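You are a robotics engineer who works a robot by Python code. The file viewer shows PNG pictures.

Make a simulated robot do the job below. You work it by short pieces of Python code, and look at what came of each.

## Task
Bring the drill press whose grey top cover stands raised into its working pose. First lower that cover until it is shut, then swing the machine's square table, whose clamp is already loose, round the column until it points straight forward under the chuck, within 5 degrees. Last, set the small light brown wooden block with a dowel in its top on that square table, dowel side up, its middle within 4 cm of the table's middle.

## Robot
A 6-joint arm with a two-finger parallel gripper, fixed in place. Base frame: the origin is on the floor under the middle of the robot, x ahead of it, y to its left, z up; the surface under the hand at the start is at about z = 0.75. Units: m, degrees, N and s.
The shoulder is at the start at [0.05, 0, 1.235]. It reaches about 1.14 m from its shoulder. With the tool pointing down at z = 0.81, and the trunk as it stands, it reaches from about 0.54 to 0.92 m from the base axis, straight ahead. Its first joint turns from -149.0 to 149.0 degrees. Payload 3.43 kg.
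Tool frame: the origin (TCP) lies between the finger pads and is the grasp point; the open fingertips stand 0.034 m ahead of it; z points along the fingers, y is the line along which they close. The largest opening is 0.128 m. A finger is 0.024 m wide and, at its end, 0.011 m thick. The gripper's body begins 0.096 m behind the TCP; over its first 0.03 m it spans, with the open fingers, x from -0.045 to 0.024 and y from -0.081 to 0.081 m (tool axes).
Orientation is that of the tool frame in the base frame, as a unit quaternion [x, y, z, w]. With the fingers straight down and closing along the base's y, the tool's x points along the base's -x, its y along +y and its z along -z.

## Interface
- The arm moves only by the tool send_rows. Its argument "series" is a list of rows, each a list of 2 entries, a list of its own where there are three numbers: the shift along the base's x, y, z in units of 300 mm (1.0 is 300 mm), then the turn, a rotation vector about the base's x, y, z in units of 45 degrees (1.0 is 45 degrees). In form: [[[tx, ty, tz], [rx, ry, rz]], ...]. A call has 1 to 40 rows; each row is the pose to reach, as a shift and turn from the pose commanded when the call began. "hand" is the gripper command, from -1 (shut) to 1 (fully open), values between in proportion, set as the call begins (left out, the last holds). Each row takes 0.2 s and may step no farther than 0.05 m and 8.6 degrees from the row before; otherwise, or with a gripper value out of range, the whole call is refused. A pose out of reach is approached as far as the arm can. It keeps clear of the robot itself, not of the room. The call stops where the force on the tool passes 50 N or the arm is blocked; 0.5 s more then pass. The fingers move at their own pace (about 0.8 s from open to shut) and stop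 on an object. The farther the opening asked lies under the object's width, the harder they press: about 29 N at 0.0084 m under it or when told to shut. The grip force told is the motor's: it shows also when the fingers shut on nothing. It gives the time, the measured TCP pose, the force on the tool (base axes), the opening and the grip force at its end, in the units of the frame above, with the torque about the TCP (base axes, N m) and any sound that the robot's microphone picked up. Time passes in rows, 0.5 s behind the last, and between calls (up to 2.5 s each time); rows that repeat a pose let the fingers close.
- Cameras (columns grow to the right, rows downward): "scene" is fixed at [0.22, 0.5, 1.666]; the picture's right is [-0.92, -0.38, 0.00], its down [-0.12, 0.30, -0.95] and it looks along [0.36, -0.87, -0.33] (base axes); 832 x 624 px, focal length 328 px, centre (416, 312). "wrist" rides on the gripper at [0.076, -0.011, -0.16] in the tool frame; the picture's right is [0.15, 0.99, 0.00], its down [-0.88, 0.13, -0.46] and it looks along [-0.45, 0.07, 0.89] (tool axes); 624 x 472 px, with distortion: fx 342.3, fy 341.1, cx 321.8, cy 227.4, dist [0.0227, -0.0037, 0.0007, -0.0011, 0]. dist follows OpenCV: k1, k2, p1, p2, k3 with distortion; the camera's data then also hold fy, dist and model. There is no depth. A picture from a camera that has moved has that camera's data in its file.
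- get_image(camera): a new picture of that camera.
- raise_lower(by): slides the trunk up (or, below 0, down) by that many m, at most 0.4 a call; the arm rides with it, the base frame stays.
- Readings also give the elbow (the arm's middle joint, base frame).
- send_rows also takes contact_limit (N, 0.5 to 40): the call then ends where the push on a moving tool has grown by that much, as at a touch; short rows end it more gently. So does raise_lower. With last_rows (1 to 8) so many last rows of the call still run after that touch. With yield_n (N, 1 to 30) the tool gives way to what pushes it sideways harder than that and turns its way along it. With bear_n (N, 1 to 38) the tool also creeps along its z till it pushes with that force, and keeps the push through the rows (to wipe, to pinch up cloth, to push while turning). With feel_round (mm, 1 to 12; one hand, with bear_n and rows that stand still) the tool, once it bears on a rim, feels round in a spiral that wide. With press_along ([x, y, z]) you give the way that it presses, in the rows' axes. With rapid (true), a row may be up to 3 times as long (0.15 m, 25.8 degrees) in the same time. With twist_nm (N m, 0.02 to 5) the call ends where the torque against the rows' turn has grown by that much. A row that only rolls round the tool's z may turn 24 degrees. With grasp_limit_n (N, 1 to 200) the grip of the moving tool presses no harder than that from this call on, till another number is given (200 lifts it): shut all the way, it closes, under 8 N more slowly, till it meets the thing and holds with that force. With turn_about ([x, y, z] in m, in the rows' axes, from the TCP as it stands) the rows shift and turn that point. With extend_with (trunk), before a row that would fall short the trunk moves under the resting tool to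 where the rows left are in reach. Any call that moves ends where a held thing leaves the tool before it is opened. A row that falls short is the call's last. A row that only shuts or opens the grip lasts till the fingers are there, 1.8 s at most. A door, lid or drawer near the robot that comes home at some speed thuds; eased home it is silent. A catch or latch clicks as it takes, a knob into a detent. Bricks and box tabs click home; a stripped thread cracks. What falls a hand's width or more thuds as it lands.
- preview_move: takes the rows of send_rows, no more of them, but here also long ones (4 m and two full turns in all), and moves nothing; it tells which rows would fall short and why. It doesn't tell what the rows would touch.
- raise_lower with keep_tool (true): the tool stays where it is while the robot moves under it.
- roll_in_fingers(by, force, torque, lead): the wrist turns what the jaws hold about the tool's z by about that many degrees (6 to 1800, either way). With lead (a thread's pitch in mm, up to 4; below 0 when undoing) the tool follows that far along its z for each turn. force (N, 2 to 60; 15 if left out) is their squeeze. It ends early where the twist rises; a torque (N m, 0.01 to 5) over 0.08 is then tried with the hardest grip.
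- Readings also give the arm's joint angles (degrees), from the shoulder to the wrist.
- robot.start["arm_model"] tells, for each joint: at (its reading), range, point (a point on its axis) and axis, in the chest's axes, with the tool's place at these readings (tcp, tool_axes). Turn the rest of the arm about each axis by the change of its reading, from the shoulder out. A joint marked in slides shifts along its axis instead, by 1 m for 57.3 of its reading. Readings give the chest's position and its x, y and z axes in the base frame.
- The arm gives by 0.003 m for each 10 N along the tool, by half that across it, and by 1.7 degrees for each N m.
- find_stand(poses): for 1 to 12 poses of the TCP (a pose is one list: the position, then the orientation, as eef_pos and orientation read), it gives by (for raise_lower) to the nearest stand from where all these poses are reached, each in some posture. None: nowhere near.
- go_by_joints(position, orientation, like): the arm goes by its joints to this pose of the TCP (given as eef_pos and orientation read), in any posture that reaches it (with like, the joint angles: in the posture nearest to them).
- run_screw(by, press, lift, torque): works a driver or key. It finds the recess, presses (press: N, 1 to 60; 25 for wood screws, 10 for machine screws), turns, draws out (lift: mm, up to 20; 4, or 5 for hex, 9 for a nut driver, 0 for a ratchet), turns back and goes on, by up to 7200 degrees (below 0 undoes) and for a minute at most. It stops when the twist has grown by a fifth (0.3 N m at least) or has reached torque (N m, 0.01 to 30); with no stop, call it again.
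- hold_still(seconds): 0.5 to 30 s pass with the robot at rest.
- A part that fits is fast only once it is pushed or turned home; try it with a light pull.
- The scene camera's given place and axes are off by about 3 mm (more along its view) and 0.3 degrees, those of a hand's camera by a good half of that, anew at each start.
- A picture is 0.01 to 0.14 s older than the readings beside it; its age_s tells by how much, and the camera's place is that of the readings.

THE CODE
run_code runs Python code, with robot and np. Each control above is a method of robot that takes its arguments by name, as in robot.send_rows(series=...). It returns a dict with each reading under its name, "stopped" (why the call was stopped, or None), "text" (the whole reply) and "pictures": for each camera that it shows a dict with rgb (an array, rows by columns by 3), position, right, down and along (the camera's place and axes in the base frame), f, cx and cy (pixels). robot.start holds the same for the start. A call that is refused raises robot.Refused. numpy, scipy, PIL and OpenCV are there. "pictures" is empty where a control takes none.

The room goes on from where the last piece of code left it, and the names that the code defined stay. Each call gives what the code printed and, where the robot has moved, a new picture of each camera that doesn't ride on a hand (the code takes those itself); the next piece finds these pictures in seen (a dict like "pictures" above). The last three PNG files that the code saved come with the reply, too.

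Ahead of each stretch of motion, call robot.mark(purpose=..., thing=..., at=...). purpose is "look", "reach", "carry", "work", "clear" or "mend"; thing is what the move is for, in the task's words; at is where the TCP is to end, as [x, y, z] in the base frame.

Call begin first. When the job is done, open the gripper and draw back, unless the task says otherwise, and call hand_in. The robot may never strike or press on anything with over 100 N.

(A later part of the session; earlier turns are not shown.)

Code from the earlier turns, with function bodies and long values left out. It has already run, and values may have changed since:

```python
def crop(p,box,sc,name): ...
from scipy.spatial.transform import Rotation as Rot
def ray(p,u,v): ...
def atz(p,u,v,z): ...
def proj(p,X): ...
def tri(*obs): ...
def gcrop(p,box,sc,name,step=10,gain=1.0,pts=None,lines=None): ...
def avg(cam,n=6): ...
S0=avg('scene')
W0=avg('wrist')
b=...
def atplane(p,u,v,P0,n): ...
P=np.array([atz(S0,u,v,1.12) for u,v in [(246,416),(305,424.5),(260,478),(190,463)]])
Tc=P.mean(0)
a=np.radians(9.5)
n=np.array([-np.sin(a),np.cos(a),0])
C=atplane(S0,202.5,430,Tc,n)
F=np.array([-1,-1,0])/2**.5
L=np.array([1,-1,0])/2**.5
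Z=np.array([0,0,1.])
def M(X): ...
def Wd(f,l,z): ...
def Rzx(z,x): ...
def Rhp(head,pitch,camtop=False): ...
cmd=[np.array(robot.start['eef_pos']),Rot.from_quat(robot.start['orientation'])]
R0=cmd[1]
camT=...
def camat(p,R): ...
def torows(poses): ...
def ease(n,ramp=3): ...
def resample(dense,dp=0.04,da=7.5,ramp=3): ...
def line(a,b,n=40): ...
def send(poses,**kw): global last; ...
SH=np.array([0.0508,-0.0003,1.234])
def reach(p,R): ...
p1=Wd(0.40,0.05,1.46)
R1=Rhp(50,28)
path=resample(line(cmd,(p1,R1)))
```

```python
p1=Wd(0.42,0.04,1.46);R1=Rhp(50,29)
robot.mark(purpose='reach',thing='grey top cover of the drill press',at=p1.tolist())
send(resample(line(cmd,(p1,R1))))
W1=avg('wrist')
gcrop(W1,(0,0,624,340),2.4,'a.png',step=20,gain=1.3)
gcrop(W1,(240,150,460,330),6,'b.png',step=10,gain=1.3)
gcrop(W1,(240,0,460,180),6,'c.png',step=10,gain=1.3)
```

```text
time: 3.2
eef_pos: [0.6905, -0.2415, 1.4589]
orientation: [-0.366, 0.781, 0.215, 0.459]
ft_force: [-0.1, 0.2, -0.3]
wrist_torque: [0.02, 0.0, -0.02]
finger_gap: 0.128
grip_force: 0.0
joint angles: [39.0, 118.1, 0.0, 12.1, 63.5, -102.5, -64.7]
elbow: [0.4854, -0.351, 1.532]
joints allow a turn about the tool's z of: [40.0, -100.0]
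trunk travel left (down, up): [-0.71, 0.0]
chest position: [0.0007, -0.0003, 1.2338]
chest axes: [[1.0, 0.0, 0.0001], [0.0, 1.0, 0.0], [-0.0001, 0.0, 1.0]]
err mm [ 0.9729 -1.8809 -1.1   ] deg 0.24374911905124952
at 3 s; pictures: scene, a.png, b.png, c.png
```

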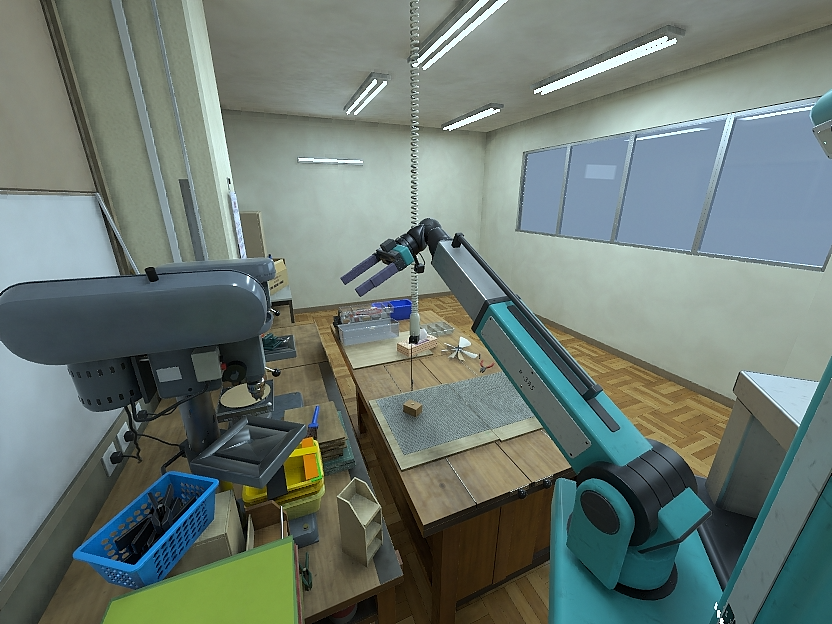

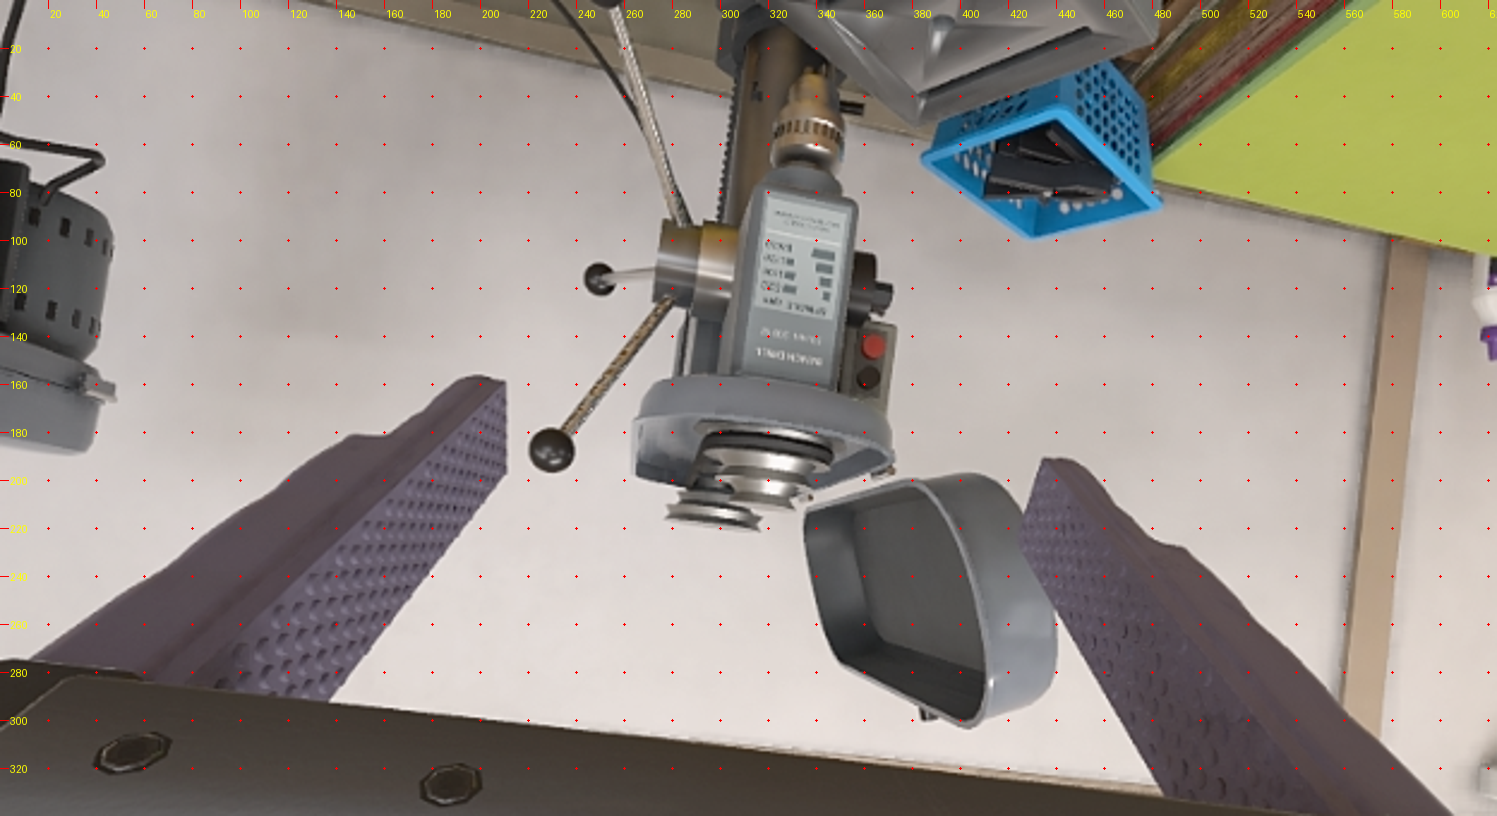

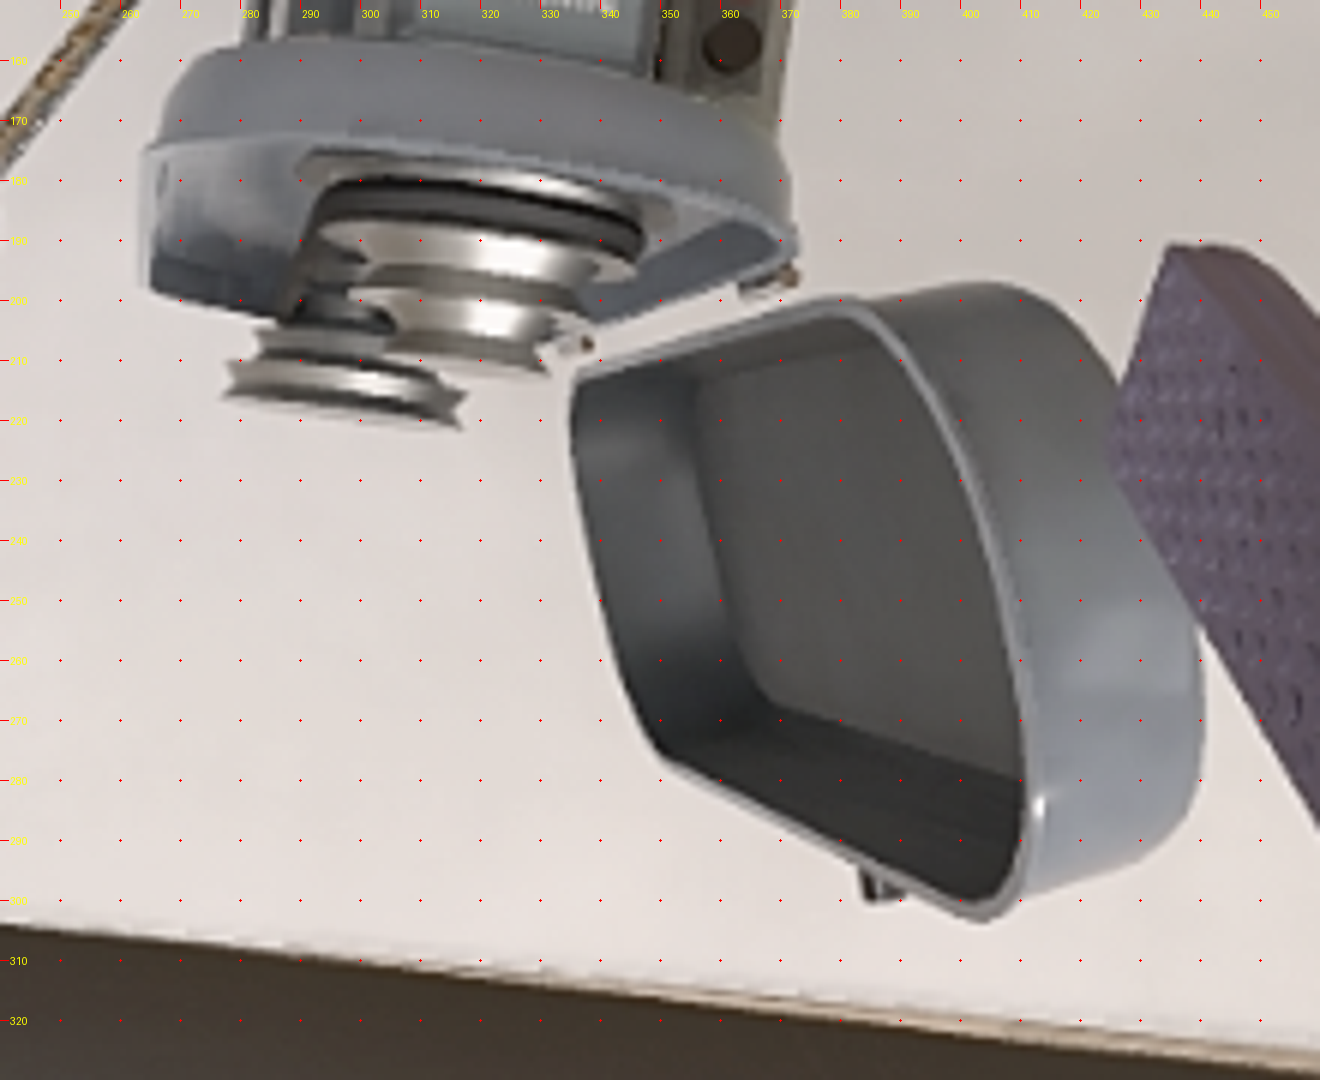

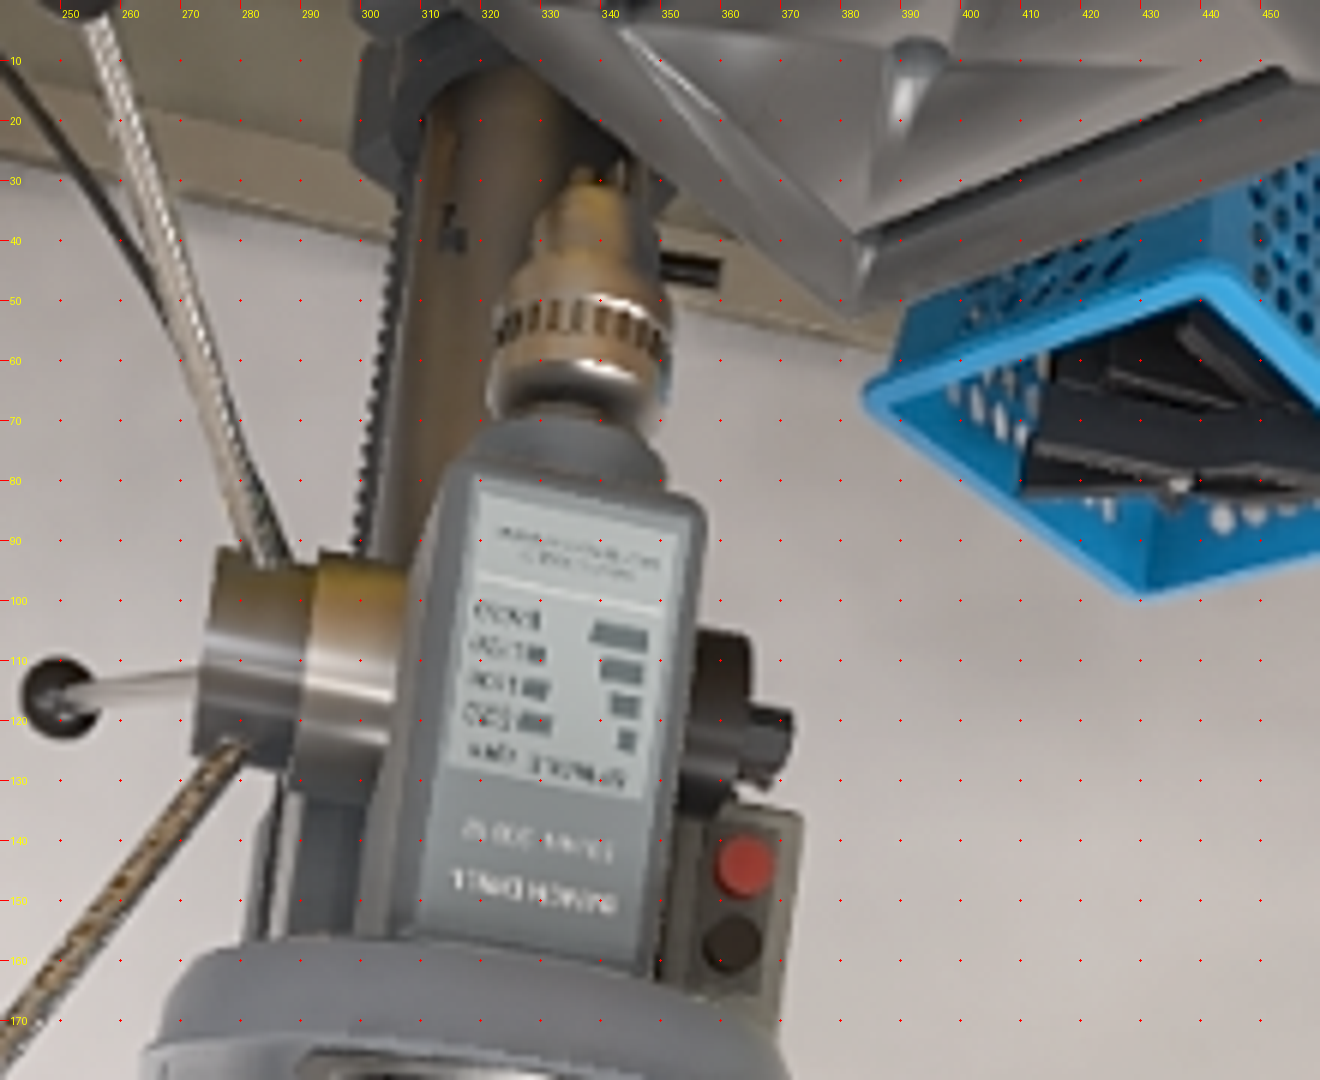

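```python
for nm,(a,b) in dict(chuck=((258.5,400),(339,28)),red=((225,366),(364,144.5)),knob=((150,268.5),(388,299)),hole=((250,440.5),(392.5,9)),D=((190,463),(382,52)),Din=((212,455),(383.5,39.5)),ball=((276,372),(253,-6)),basket=((218,481),(441,44)),basket2=((168,471),(384,66))).items():
    X,e=tri((S0,*a),(W1,*b));print(nm,X,M(X),e)
print('cam',M(W1['position']))
def lineplane(p,a,b):
    o,d1=ray(p,*a);_,d2=ray(p,*b);n=np.cross(d1,d2);return o,n/np.linalg.norm(n)
def line3(o1,o2):
    (a,n1),(b,n2)=lineplane(*o1),lineplane(*o2);d=np.cross(n1,n2);d/=np.linalg.norm(d)
    X=np.linalg.solve(np.array([n1,n2,F]),[a@n1,b@n2,C@F]);return M(X),np.array([d@F,d@L,d[2]])
print('top rim',line3((S0,(30,282),(220,269.8)),(W1,(352,277.5),(400,302.5))))
# horizontal directions of lines
def hdir(p,a,b):
    o,n=lineplane(p,a,b);d=np.cross(n,Z);return np.degrees(np.arctan2(d[1],d[0]))%180
print(hdir(S0,(30,282),(220,269.8)),hdir(W1,(352,277.5),(400,302.5)),hdir(W1,(337.5,207.5),(371.5,196)),hdir(W1,(338,211),(376,199.5)))
for nm,uv in dict(h1=(371.5,196),h2=(337.5,207.5),trayL=(373,190),trayR=(263.5,175),trayfront=(320,176),upball=(229.5,187.5),backball=(250,116),hub=(274,110)).items():
    print(nm,[M(atplane(W1,*uv,C+f*F,F)).round(3).tolist() for f in (-0.15,-0.1,0.05,0.1,0.13,0.19)])
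S1=avg('scene')
crop(S1,(320,200,480,320),7,'a.png')
gcrop(W1,(325,180,445,310),9,'b.png',step=10,gain=1.3)
```

```text
chuck [ 0.87   -0.0135  1.1761] [0.1325 0.0077 1.1761] [0.0022, 0.0022]
red [0.8538 0.0665 1.317 ] [ 0.0873 -0.0603  1.317 ] [0.0022, 0.0022]
knob [0.8305 0.1742 1.5569] [ 0.0277 -0.1529  1.5569] [0.001, 0.001]
hole [0.831  0.0581 1.1166] [ 0.1094 -0.0704  1.1166] [0.0039, 0.0039]
D [0.8974 0.1593 1.1132] [-0.0091 -0.0951  1.1132] [0.0043, 0.0043]
Din [0.8765 0.1237 1.1136] [ 0.0309 -0.0847  1.1136] [0.0029, 0.0029]
ball [ 0.9196 -0.1256  1.1882] [0.1767 0.1221 1.1882] [0.0023, 0.0023]
basket [0.7931 0.1715 1.1164] [ 0.0561 -0.1774  1.1164] [0.004, 0.004]
basket2 [0.9103 0.196  1.1192] [-0.0441 -0.1119  1.1192] [0.0048, 0.0048]
cam [0.5957 0.0678 1.4712]
top rim (array([-0.    , -0.1379,  1.5458]), array([ 0.9993,  0.0359, -0.011 ]))
43.52650926096429 45.34389154864448 44.223277475803954 44.58378467817197
h1 [[-0.15, -0.154, 1.355], [-0.1, -0.139, 1.363], [0.05, -0.094, 1.386], [0.1, -0.08, 1.394], [0.13, -0.071, 1.399], [0.19, -0.053, 1.408]]
h2 [[-0.15, -0.079, 1.393], [-0.1, -0.07, 1.398], [0.05, -0.04, 1.414], [0.1, -0.03, 1.419], [0.13, -0.024, 1.422], [0.19, -0.012, 1.428]]
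trayL [[-0.15, -0.156, 1.341], [-0.1, -0.141, 1.35], [0.05, -0.096, 1.376], [0.1, -0.081, 1.385], [0.13, -0.072, 1.39], [0.19, -0.054, 1.401]]
trayR [[-0.15, 0.09, 1.346], [-0.1, 0.089, 1.355], [0.05, 0.084, 1.38], [0.1, 0.083, 1.388], [0.13, 0.082, 1.393], [0.19, 0.08, 1.403]]
trayfront [[-0.15, -0.031, 1.329], [-0.1, -0.025, 1.338], [0.05, -0.005, 1.367], [0.1, 0.002, 1.377], [0.13, 0.006, 1.382], [0.19, 0.014, 1.394]]
upball [[-0.15, 0.157, 1.384], [-0.1, 0.151, 1.39], [0.05, 0.133, 1.407], [0.1, 0.127, 1.413], [0.13, 0.123, 1.417], [0.19, 0.116, 1.424]]
backball [[-0.15, 0.135, 1.225], [-0.1, 0.131, 1.241], [0.05, 0.117, 1.291], [0.1, 0.113, 1.307], [0.13, 0.11, 1.317], [0.19, 0.105, 1.337]]
hub [[-0.15, 0.087, 1.202], [-0.1, 0.086, 1.22], [0.05, 0.082, 1.274], [0.1, 0.081, 1.292], [0.13, 0.08, 1.303], [0.19, 0.078, 1.325]]
at 3 s; pictures: a.png, b.png
```

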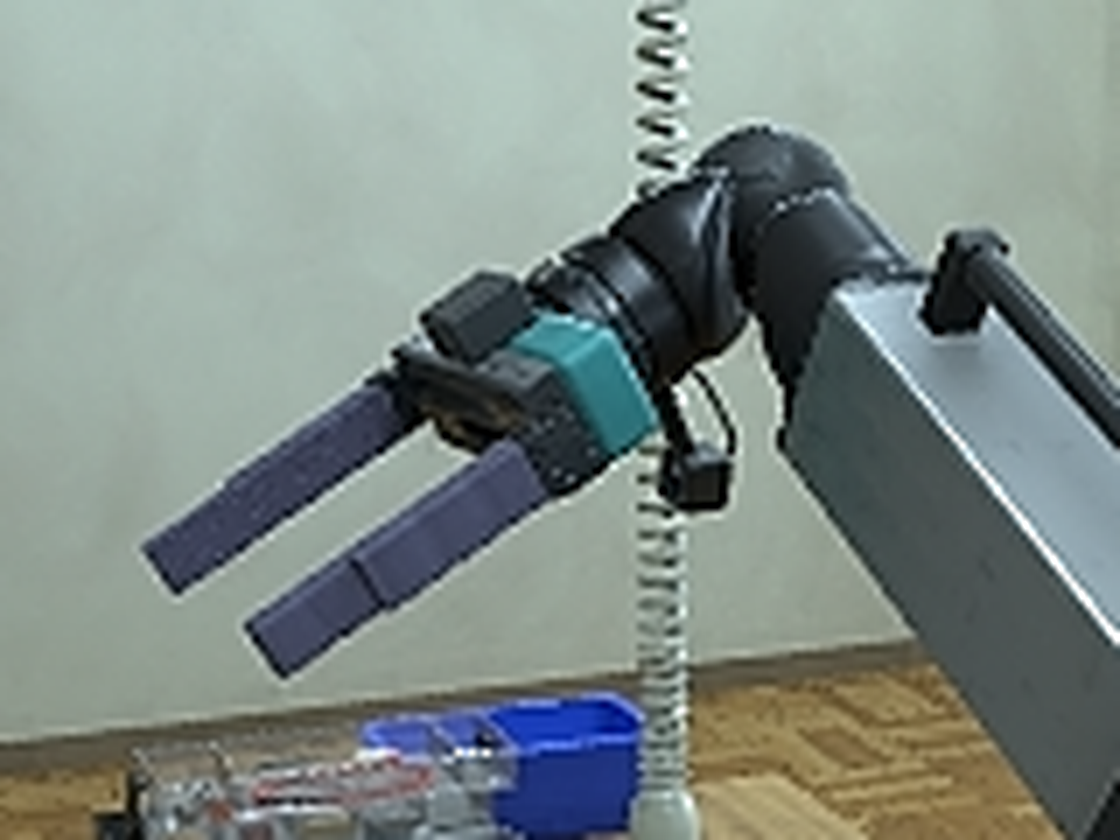

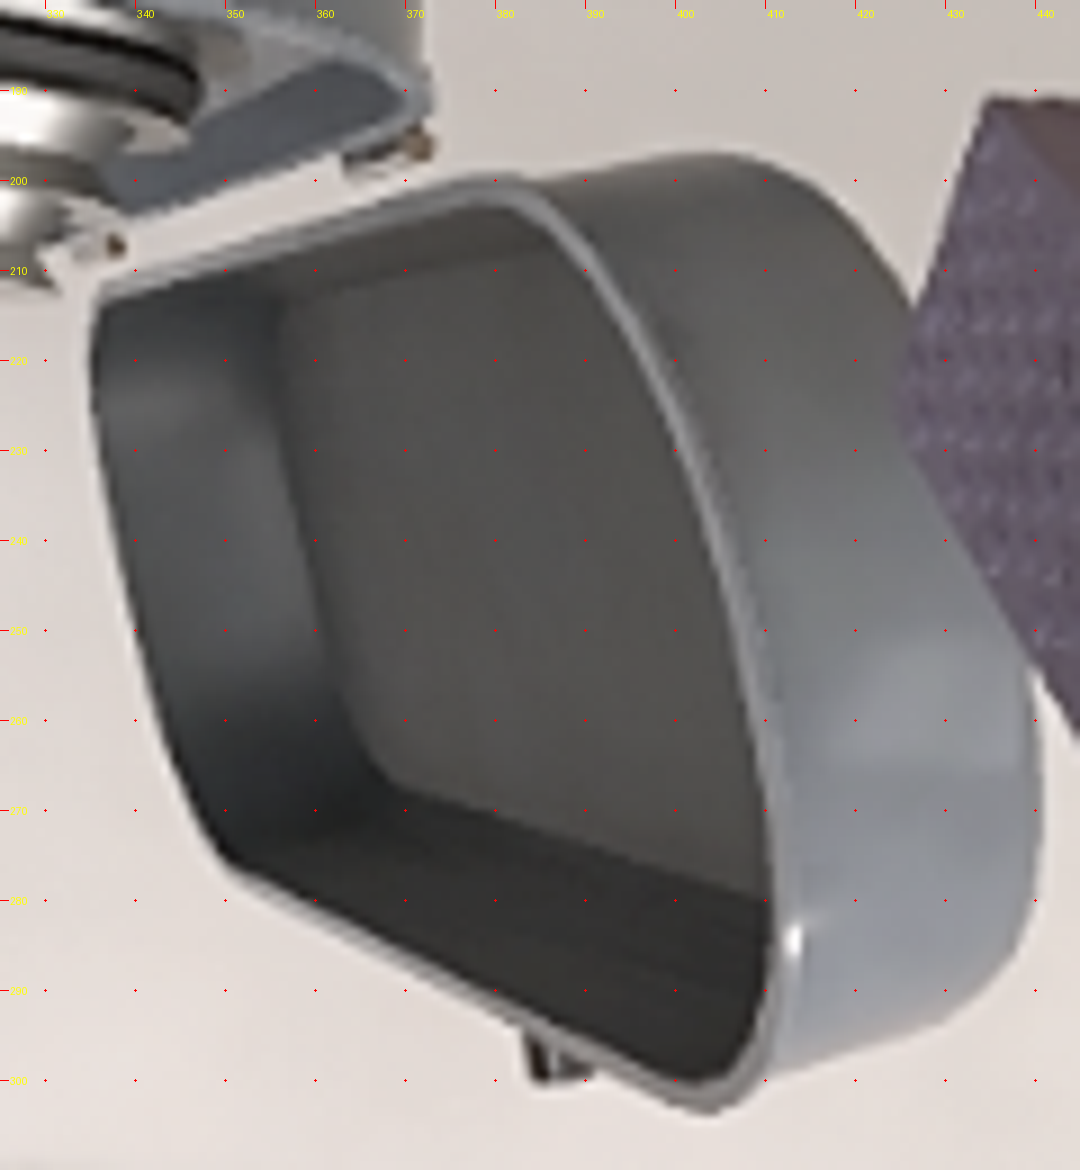

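```python
def setframe(cx,cy,hd):
    global C,F,L
    C=np.array([cx,cy,0.]);h=np.radians(hd);F=-np.array([np.cos(h),np.sin(h),0]);L=np.cross(Z,F)
setframe(0.9667,0.0807,44.3)
print('top rim',line3((S0,(30,282),(220,269.8)),(W1,(352,277.5),(400,302.5))))
for l in (-0.075,-0.08,-0.085): print(l,M(atplane(W1,371.5,196,C+l*L,L)),M(atplane(W1,337.5,207.5,C+l*L,L)))
H=dict(l=-0.080,z=1.397)
def rn(th):
    t=np.radians(th);return np.cos(t)*L+np.sin(t)*Z,-np.sin(t)*L+np.cos(t)*Z
def cov(f,r,n,th):
    a,b=rn(th);return Wd(f,H['l'],H['z'])+r*a+n*b
def tocov(X,th):
    a,b=rn(th);d=np.array(X)-Wd(0,H['l'],H['z']);return np.array([d@F,d@a,d@b]).T
th0=113
a_,b_=rn(th0)
print('rim W1');
for uv in [(338,211),(360,204),(380,199.3),(387,202),(395,213),(402,229),(408,250),(411,270),(411.5,285),(410,297),(404,303.3),(380,291.8),(352,277.5),(340,250),(335,222)]:
    print(uv,tocov(atplane(W1,*uv,cov(0,0,0,th0),b_),th0))
print('rim S')
for uv in [(30,282),(120,274.5),(220,269.8),(240,271.5),(250,276),(258,282),(263,290),(266,300),(267,312),(266,322),(262,331)]:
    print(uv,tocov(atplane(S0,*uv,cov(0,0,0,th0),b_),th0))
for h in (0.04,0.045,0.05,0.055):
    pts=np.array([atplane(S0,*uv,cov(0,0,h,th0),b_) for uv in [(30,300),(120,292.3),(200,286),(225,284.5),(240,286.5),(250,291.5),(258,298),(263,308),(264.5,318),(263,328),(255,337),(240,341),(200,346.5),(120,357)]])
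    print(h,tocov(pts,th0)[:,:2].round(3).tolist(),proj(W1,pts).round(0).tolist())
```

```text
top rim (array([-0.    , -0.1475,  1.5458]), array([ 0.9988,  0.0481, -0.011 ]))
-0.075 [ 0.1448 -0.075   1.4006] [-0.0714 -0.075   1.4005]
-0.08 [ 0.1287 -0.08    1.3981] [-0.0952 -0.08    1.3979]
-0.085 [ 0.1126 -0.085   1.3956] [-0.1189 -0.085   1.3954]
rim W1
(338, 211) [-0.1007  0.0081 -0.    ]
(360, 204) [ 0.0632  0.0073 -0.    ]
(380, 199.3) [0.1573 0.0089 0.    ]
(387, 202) [ 0.1793  0.0147 -0.    ]
(395, 213) [ 0.1956  0.0304 -0.    ]
(402, 229) [0.204  0.0511 0.    ]
(408, 250) [0.2051 0.0777 0.    ]
(411, 270) [ 0.198   0.1038 -0.    ]
(411.5, 285) [0.1868 0.1249 0.    ]
(410, 297) [0.1709 0.1439 0.    ]
(404, 303.3) [0.1423 0.1586 0.    ]
(380, 291.8) [ 0.0428  0.1594 -0.    ]
(352, 277.5) [-0.1387  0.1584  0.    ]
(340, 250) [-0.186   0.0974 -0.    ]
(335, 222) [-0.158   0.0301  0.    ]
rim S
(30, 282) [-0.1283  0.1611  0.    ]
(120, 274.5) [-0.0158  0.1641  0.    ]
(220, 269.8) [0.1289 0.1604 0.    ]
(240, 271.5) [0.1603 0.1537 0.    ]
(250, 276) [0.1752 0.142  0.    ]
(258, 282) [0.1868 0.1267 0.    ]
(263, 290) [0.1928 0.1064 0.    ]
(266, 300) [0.1947 0.0804 0.    ]
(267, 312) [0.1923 0.0482 0.    ]
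(266, 322) [0.1865 0.0205 0.    ]
(262, 331) [ 0.1751 -0.0043  0.    ]
0.04 [[-0.117, 0.156], [-0.01, 0.157], [0.1, 0.157], [0.138, 0.155], [0.16, 0.149], [0.174, 0.135], [0.185, 0.119], [0.19, 0.093], [0.189, 0.067], [0.183, 0.041], [0.165, 0.019], [0.136, 0.013], [0.066, 0.013], [-0.059, 0.014]] [[372.0, 272.0], [390.0, 279.0], [416.0, 289.0], [428.0, 292.0], [434.0, 290.0], [437.0, 282.0], [438.0, 271.0], [435.0, 253.0], [429.0, 233.0], [422.0, 214.0], [411.0, 199.0], [402.0, 197.0], [384.0, 201.0], [362.0, 207.0]]
0.045 [[-0.114, 0.159], [-0.007, 0.16], [0.102, 0.16], [0.139, 0.159], [0.161, 0.152], [0.175, 0.139], [0.186, 0.123], [0.191, 0.097], [0.19, 0.072], [0.183, 0.046], [0.165, 0.024], [0.137, 0.018], [0.068, 0.018], [-0.057, 0.019]] [[375.0, 273.0], [393.0, 281.0], [420.0, 290.0], [432.0, 294.0], [438.0, 292.0], [441.0, 284.0], [442.0, 273.0], [439.0, 255.0], [434.0, 235.0], [426.0, 216.0], [416.0, 201.0], [406.0, 199.0], [388.0, 203.0], [366.0, 209.0]]
0.05 [[-0.11, 0.163], [-0.005, 0.164], [0.103, 0.164], [0.14, 0.163], [0.162, 0.156], [0.176, 0.143], [0.186, 0.127], [0.191, 0.102], [0.19, 0.076], [0.184, 0.05], [0.166, 0.029], [0.138, 0.023], [0.069, 0.023], [-0.054, 0.024]] [[378.0, 275.0], [397.0, 282.0], [424.0, 291.0], [436.0, 295.0], [443.0, 293.0], [445.0, 286.0], [447.0, 275.0], [444.0, 257.0], [438.0, 238.0], [431.0, 218.0], [420.0, 203.0], [410.0, 201.0], [392.0, 205.0], [369.0, 211.0]]
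0.055 [[-0.107, 0.166], [-0.003, 0.167], [0.104, 0.167], [0.141, 0.166], [0.162, 0.159], [0.176, 0.147], [0.187, 0.13], [0.192, 0.106], [0.191, 0.08], [0.184, 0.055], [0.167, 0.033], [0.139, 0.028], [0.071, 0.028], [-0.051, 0.029]] [[381.0, 276.0], [400.0, 283.0], [428.0, 293.0], [440.0, 297.0], [447.0, 295.0], [450.0, 287.0], [451.0, 277.0], [448.0, 259.0], [443.0, 240.0], [435.0, 221.0], [425.0, 206.0], [415.0, 204.0], [396.0, 207.0], [372.0, 212.0]]
at 3 s; pictures: none, as the robot has not moved
```

```python
H=dict(l=-0.080,z=1.398)
def covpose(th,ftip,r,n,c,a):
    rr,nn=rn(th);c,a=np.radians([c,a])
    z=-np.cos(a)*np.cos(c)*F-np.sin(a)*rr-np.cos(a)*np.sin(c)*nn
    y=np.cos(c)*nn-np.sin(c)*F
    R=Rzx(z,np.cross(y,z))
    return cov(ftip,r,n,th)-0.034*z,R
for c in (0,5,10,15):
    for a in (0,10,15):
        print(c,a,[round(reach(*covpose(th,f,0.085,0.02,c,a)),3) for th,f in [(113,0.235),(113,0.18),(90,0.18),(60,0.18),(10,.18)]])
pg=covpose(113,0.235,0.09,0.022,5,10);print(pg[0],pg[1].as_matrix())
seq=[pg]+[covpose(th,0.18,0.085,0.02,c,a) for th,c,a in [(113,10,10),(90,15,8),(60,20,5),(30,20,0),(10,20,0),(0,25,0)]]
print(robot.preview_move(series=torows(seq))['text'])
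```

```text
0 0 [np.float64(0.544), np.float64(0.567), np.float64(0.598), np.float64(0.634), np.float64(0.665)]
0 10 [np.float64(0.552), np.float64(0.574), np.float64(0.622), np.float64(0.673), np.float64(0.711)]
0 15 [np.float64(0.558), np.float64(0.581), np.float64(0.635), np.float64(0.694), np.float64(0.735)]
5 0 [np.float64(0.522), np.float64(0.545), np.float64(0.579), np.float64(0.622), np.float64(0.669)]
5 10 [np.float64(0.53), np.float64(0.553), np.float64(0.604), np.float64(0.662), np.float64(0.715)]
5 15 [np.float64(0.537), np.float64(0.561), np.float64(0.618), np.float64(0.684), np.float64(0.738)]
10 0 [np.float64(0.501), np.float64(0.526), np.float64(0.561), np.float64(0.612), np.float64(0.675)]
10 10 [np.float64(0.51), np.float64(0.534), np.float64(0.587), np.float64(0.653), np.float64(0.72)]
10 15 [np.float64(0.517), np.float64(0.542), np.float64(0.602), np.float64(0.675), np.float64(0.744)]
15 0 [np.float64(0.482), np.float64(0.508), np.float64(0.546), np.float64(0.604), np.float64(0.682)]
15 10 [np.float64(0.491), np.float64(0.517), np.float64(0.572), np.float64(0.645), np.float64(0.727)]
15 15 [np.float64(0.499), np.float64(0.525), np.float64(0.588), np.float64(0.667), np.float64(0.75)]
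[ 0.6766 -0.0062  1.4765] [[ 0.1352 -0.5781  0.8047]
 [-0.3862  0.7172  0.5801]
 [-0.9124 -0.3892 -0.1263]]
every row is in reach
at 3 s; pictures: scene
```

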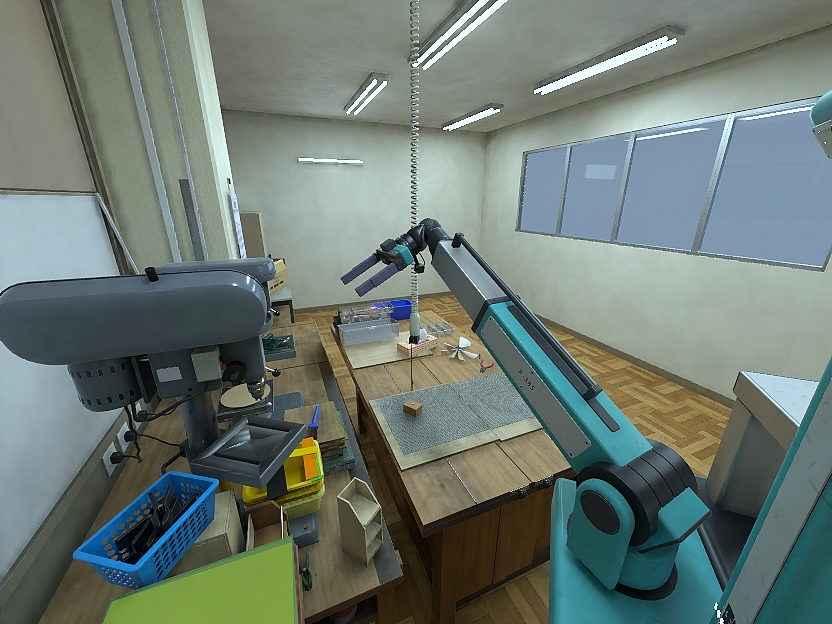

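```python
def hand(g): return g/0.064-1
pg=covpose(113,0.228,0.088,0.022,6,10)
path=resample(line(cmd,pg));print([round(reach(*p),3) for p in path])
pv=robot.preview_move(series=torows(path))['text'];print(pv)
if 'every row' in pv:
    robot.mark(purpose='reach',thing='grey top cover of the drill press',at=pg[0].tolist())
    send(path,hand=hand(0.072))
    W2=avg('wrist');S2=avg('scene');r2=last
    def outline(th,n):
        t=np.radians(np.linspace(-90,90,19))
        return np.array([cov(-0.11,0.007,n,th)]+[cov(0.124+0.071*np.cos(a),0.0835+0.0765*np.sin(a),n,th) for a in t]+[cov(-0.11,0.16,n,th)])
    gcrop(W2,(0,0,624,340),2.4,'a.png',step=20,gain=1.2,lines=[outline(113,0),outline(113,0.043),outline(0,-0.002),np.array([cov(0.13,0,0,0),cov(-0.1,0,0,0)])])
    gcrop(S2,(200,240,400,380),6,'b.png',gain=1.2)
```

```text
[np.float64(0.722), np.float64(0.703), np.float64(0.671), np.float64(0.636), np.float64(0.602), np.float64(0.571), np.float64(0.546), np.float64(0.532), np.float64(0.527)]
every row is in reach
time: 5.4
eef_pos: [0.6823, -0.0033, 1.474]
orientation: [-0.363, 0.655, 0.068, 0.66]
ft_force: [1.1, -0.1, 0.0]
wrist_torque: [0.02, -0.01, -0.01]
finger_gap: 0.072
grip_force: 0.0
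joint angles: [18.2, 120.6, 0.0, 0.5, 62.9, -63.1, -73.5]
elbow: [0.4006, -0.1146, 1.4534]
joints allow a turn about the tool's z of: [240.0, -100.0]
trunk travel left (down, up): [-0.71, 0.0]
chest position: [0.0006, -0.0003, 1.2339]
chest axes: [[1.0, 0.0, 0.0001], [0.0, 1.0, 0.0], [-0.0001, 0.0, 1.0]]
err mm [ 0.5033 -1.8185 -0.4755] deg 0.08601122967248317
at 5 s; pictures: scene, a.png, b.png
```

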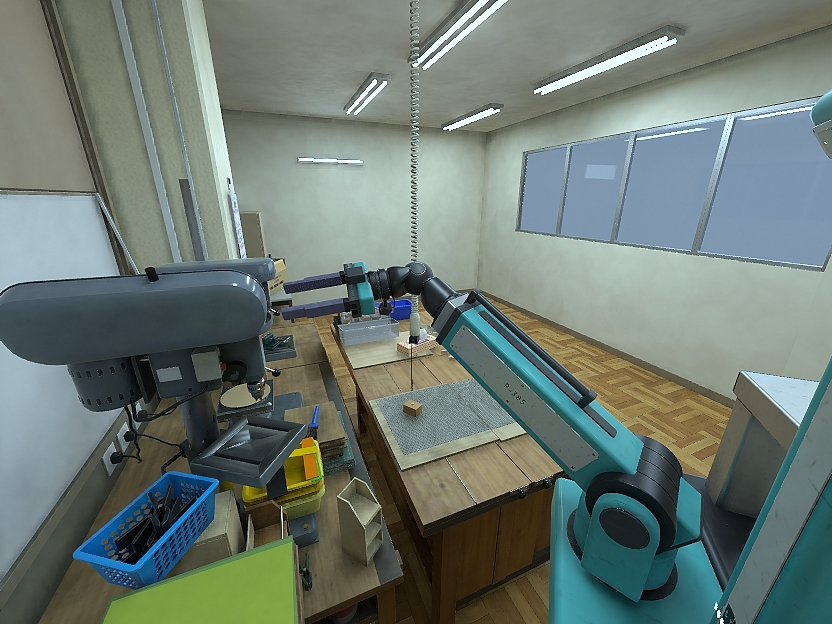

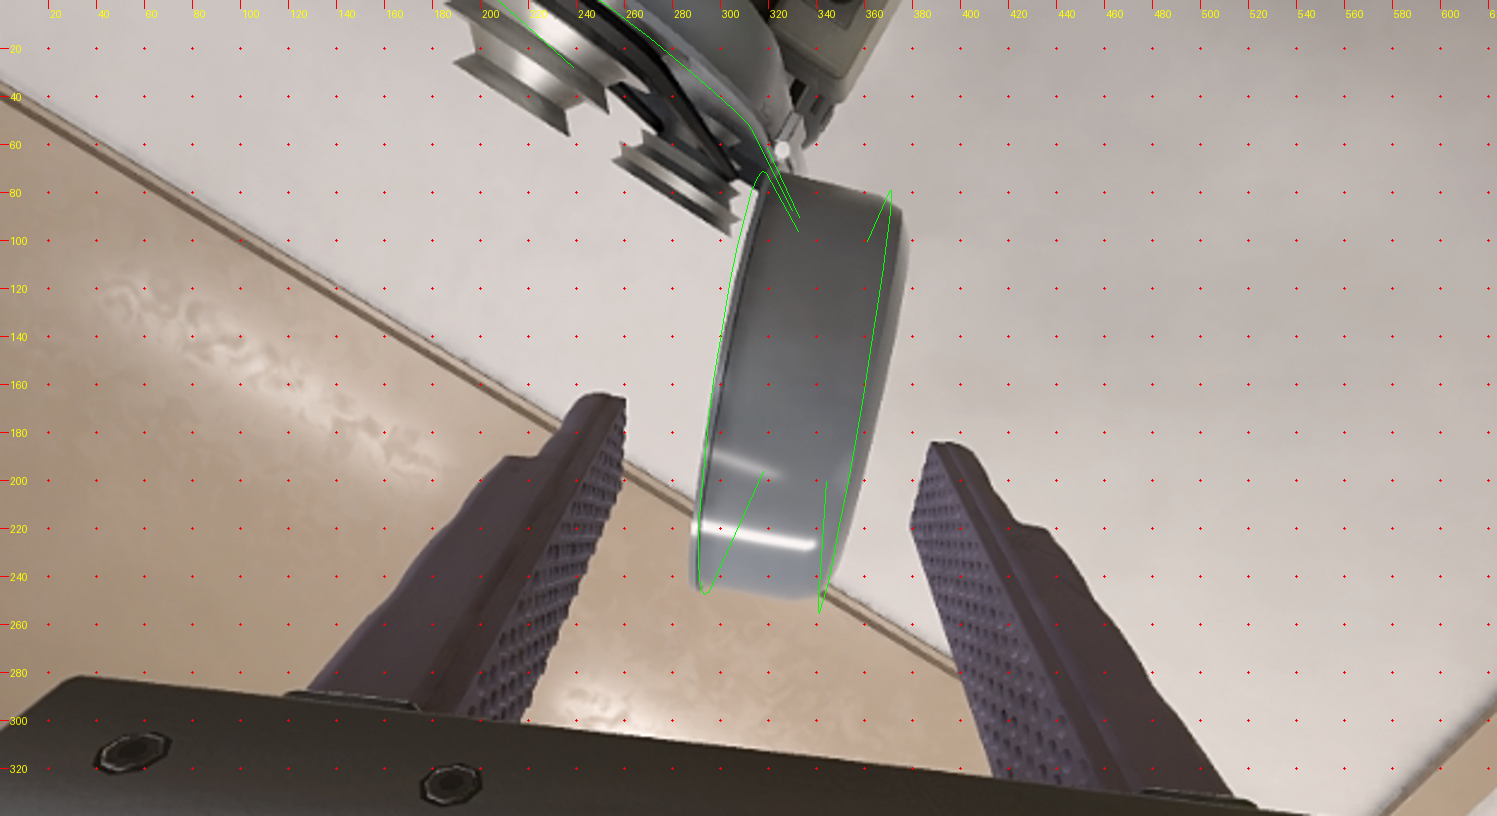

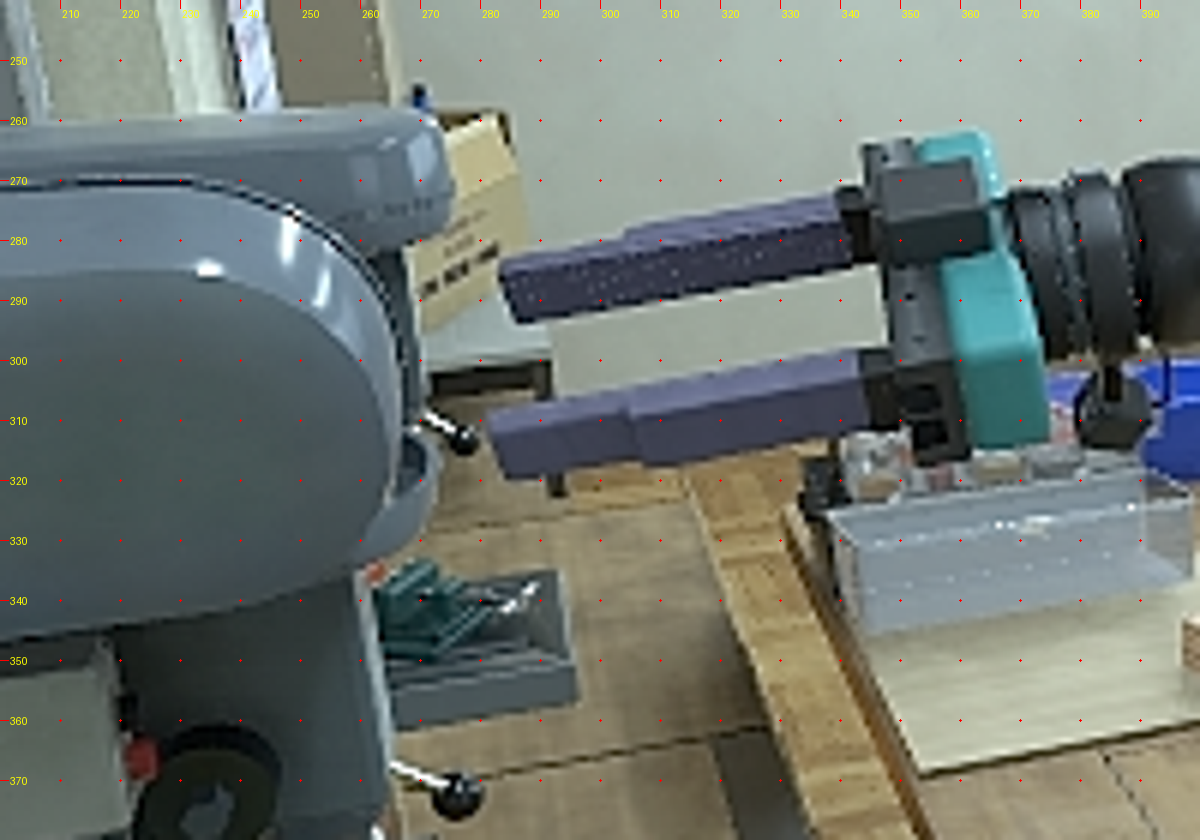

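```python
X,e=tri((W1,371.5,196),(W2,326,62));print(X,M(X),e)
H=dict(l=M(X)[1],z=X[2])
for th in (110,):
    ls=[outline(th,0),outline(th,0.044),outline(0,-0.002),np.array([cov(0.13,0,0,0),cov(-0.1,0,0,0)])]
    gcrop(W2,(180,0,420,270),4,'a.png',step=20,gain=1.2,lines=ls)
    gcrop(W1,(240,150,460,330),5,'b.png',step=20,gain=1.2,lines=ls)
    def fingers(r):
        p=np.array(r['eef_pos']);R=Rot.from_quat(r['orientation']);g=r['finger_gap']/2
        return [p+R.apply([[0.012,s*g,-0.05],[0.012,s*g,0.034],[-0.012,s*g,0.034],[-0.012,s*g,-0.05]]) for s in (1,-1)]
    gcrop(S2,(180,250,340,360),7,'c.png',gain=1.2,lines=ls+fingers(r2))
print(proj(W2,np.vstack(fingers(r2))))
```

```text
[0.8236 0.0569 1.3955] [ 0.1191 -0.0829  1.3955] [0.0011, 0.0011]
[[417.835  258.1064]
 [382.5363 182.7053]
 [373.9328 218.5261]
 [401.9717 307.3291]
 [225.2356 233.9087]
 [261.451  165.731 ]
 [258.9347 203.2834]
 [224.0678 286.8472]]
at 5 s; pictures: a.png, b.png, c.png
```

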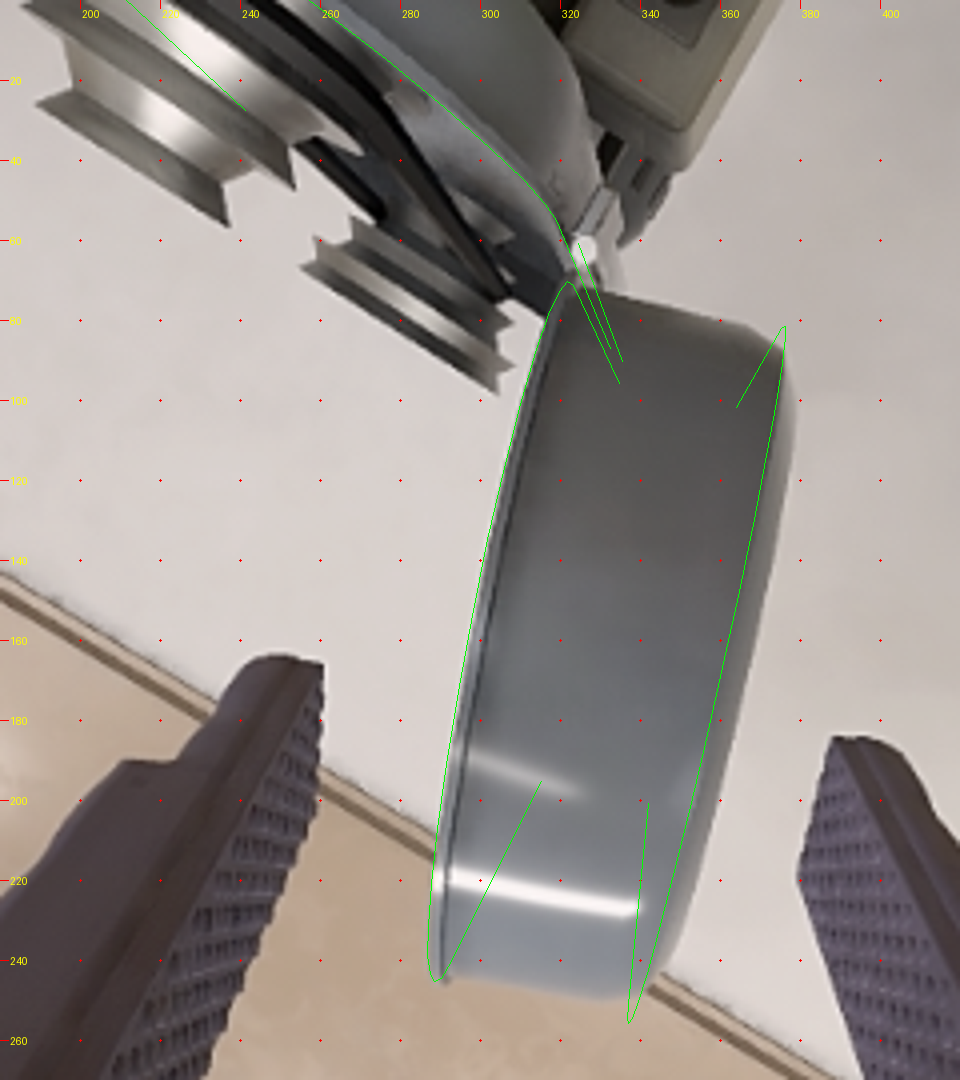

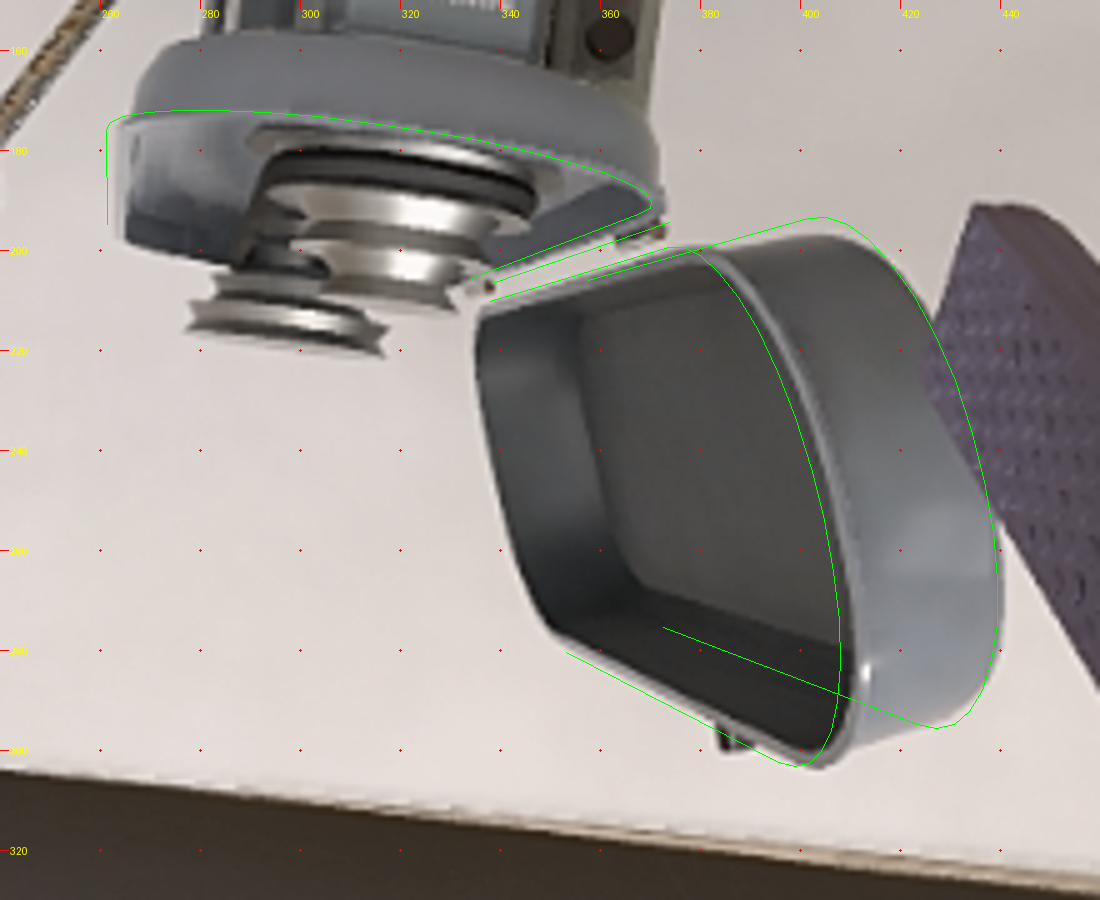

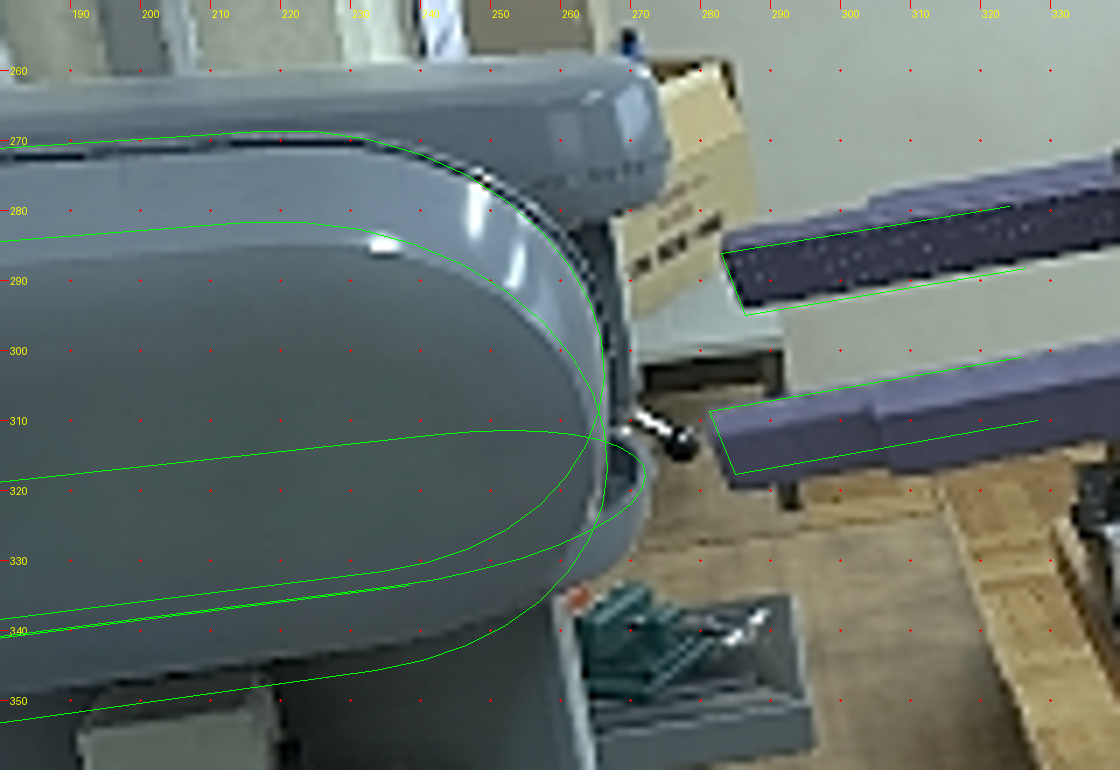

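```python
H=dict(l=-0.082,z=1.396)
g=covpose(111,0.175,0.086,0.023,10,10)
robot.mark(purpose='reach',thing='grey top cover of the drill press',at=g[0].tolist())
send(resample(line(cmd,g),dp=0.014,ramp=2))
W3=avg('wrist',3);S3=avg('scene',3);r3=last
gcrop(W3,(140,0,520,340),3,'a.png',step=20,gain=1.2)
gcrop(S3,(180,250,340,360),6,'c.png',gain=1.2)
def arc(t0,t1,n=60):
    out=[]
    for th in np.linspace(t0,t1,n):
        c=np.interp(th,[70,111],[20,10]);a=np.interp(th,[20,111],[0,10])
        out.append(covpose(th,np.interp(c,[10,20],[0.175,0.171]),0.086,np.interp(c,[10,20],[0.023,0.022]),c,a))
    return out
pa=resample(arc(111,25),da=5);print(len(pa),robot.preview_move(series=torows(pa))['text'])
```

```text
time: 7.1
eef_pos: [0.7202, 0.0361, 1.4719]
orientation: [-0.329, 0.666, 0.062, 0.666]
ft_force: [-0.1, 0.3, -0.1]
wrist_torque: [0.0, 0.02, -0.05]
finger_gap: 0.072
grip_force: 0.0
joint angles: [11.3, 119.2, 0.0, 1.1, 56.7, -54.2, -68.2]
elbow: [0.4273, -0.0739, 1.4499]
joints allow a turn about the tool's z of: [240.0, -100.0]
trunk travel left (down, up): [-0.71, 0.0]
chest position: [0.0006, -0.0003, 1.2338]
chest axes: [[1.0, 0.0, 0.0001], [0.0, 1.0, 0.0], [-0.0001, 0.0, 1.0]]
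err mm [ 1.4064 -0.8582  0.4263] deg 0.35642724320777136
20 every row is in reach
at 7 s; pictures: scene, a.png, c.png
```

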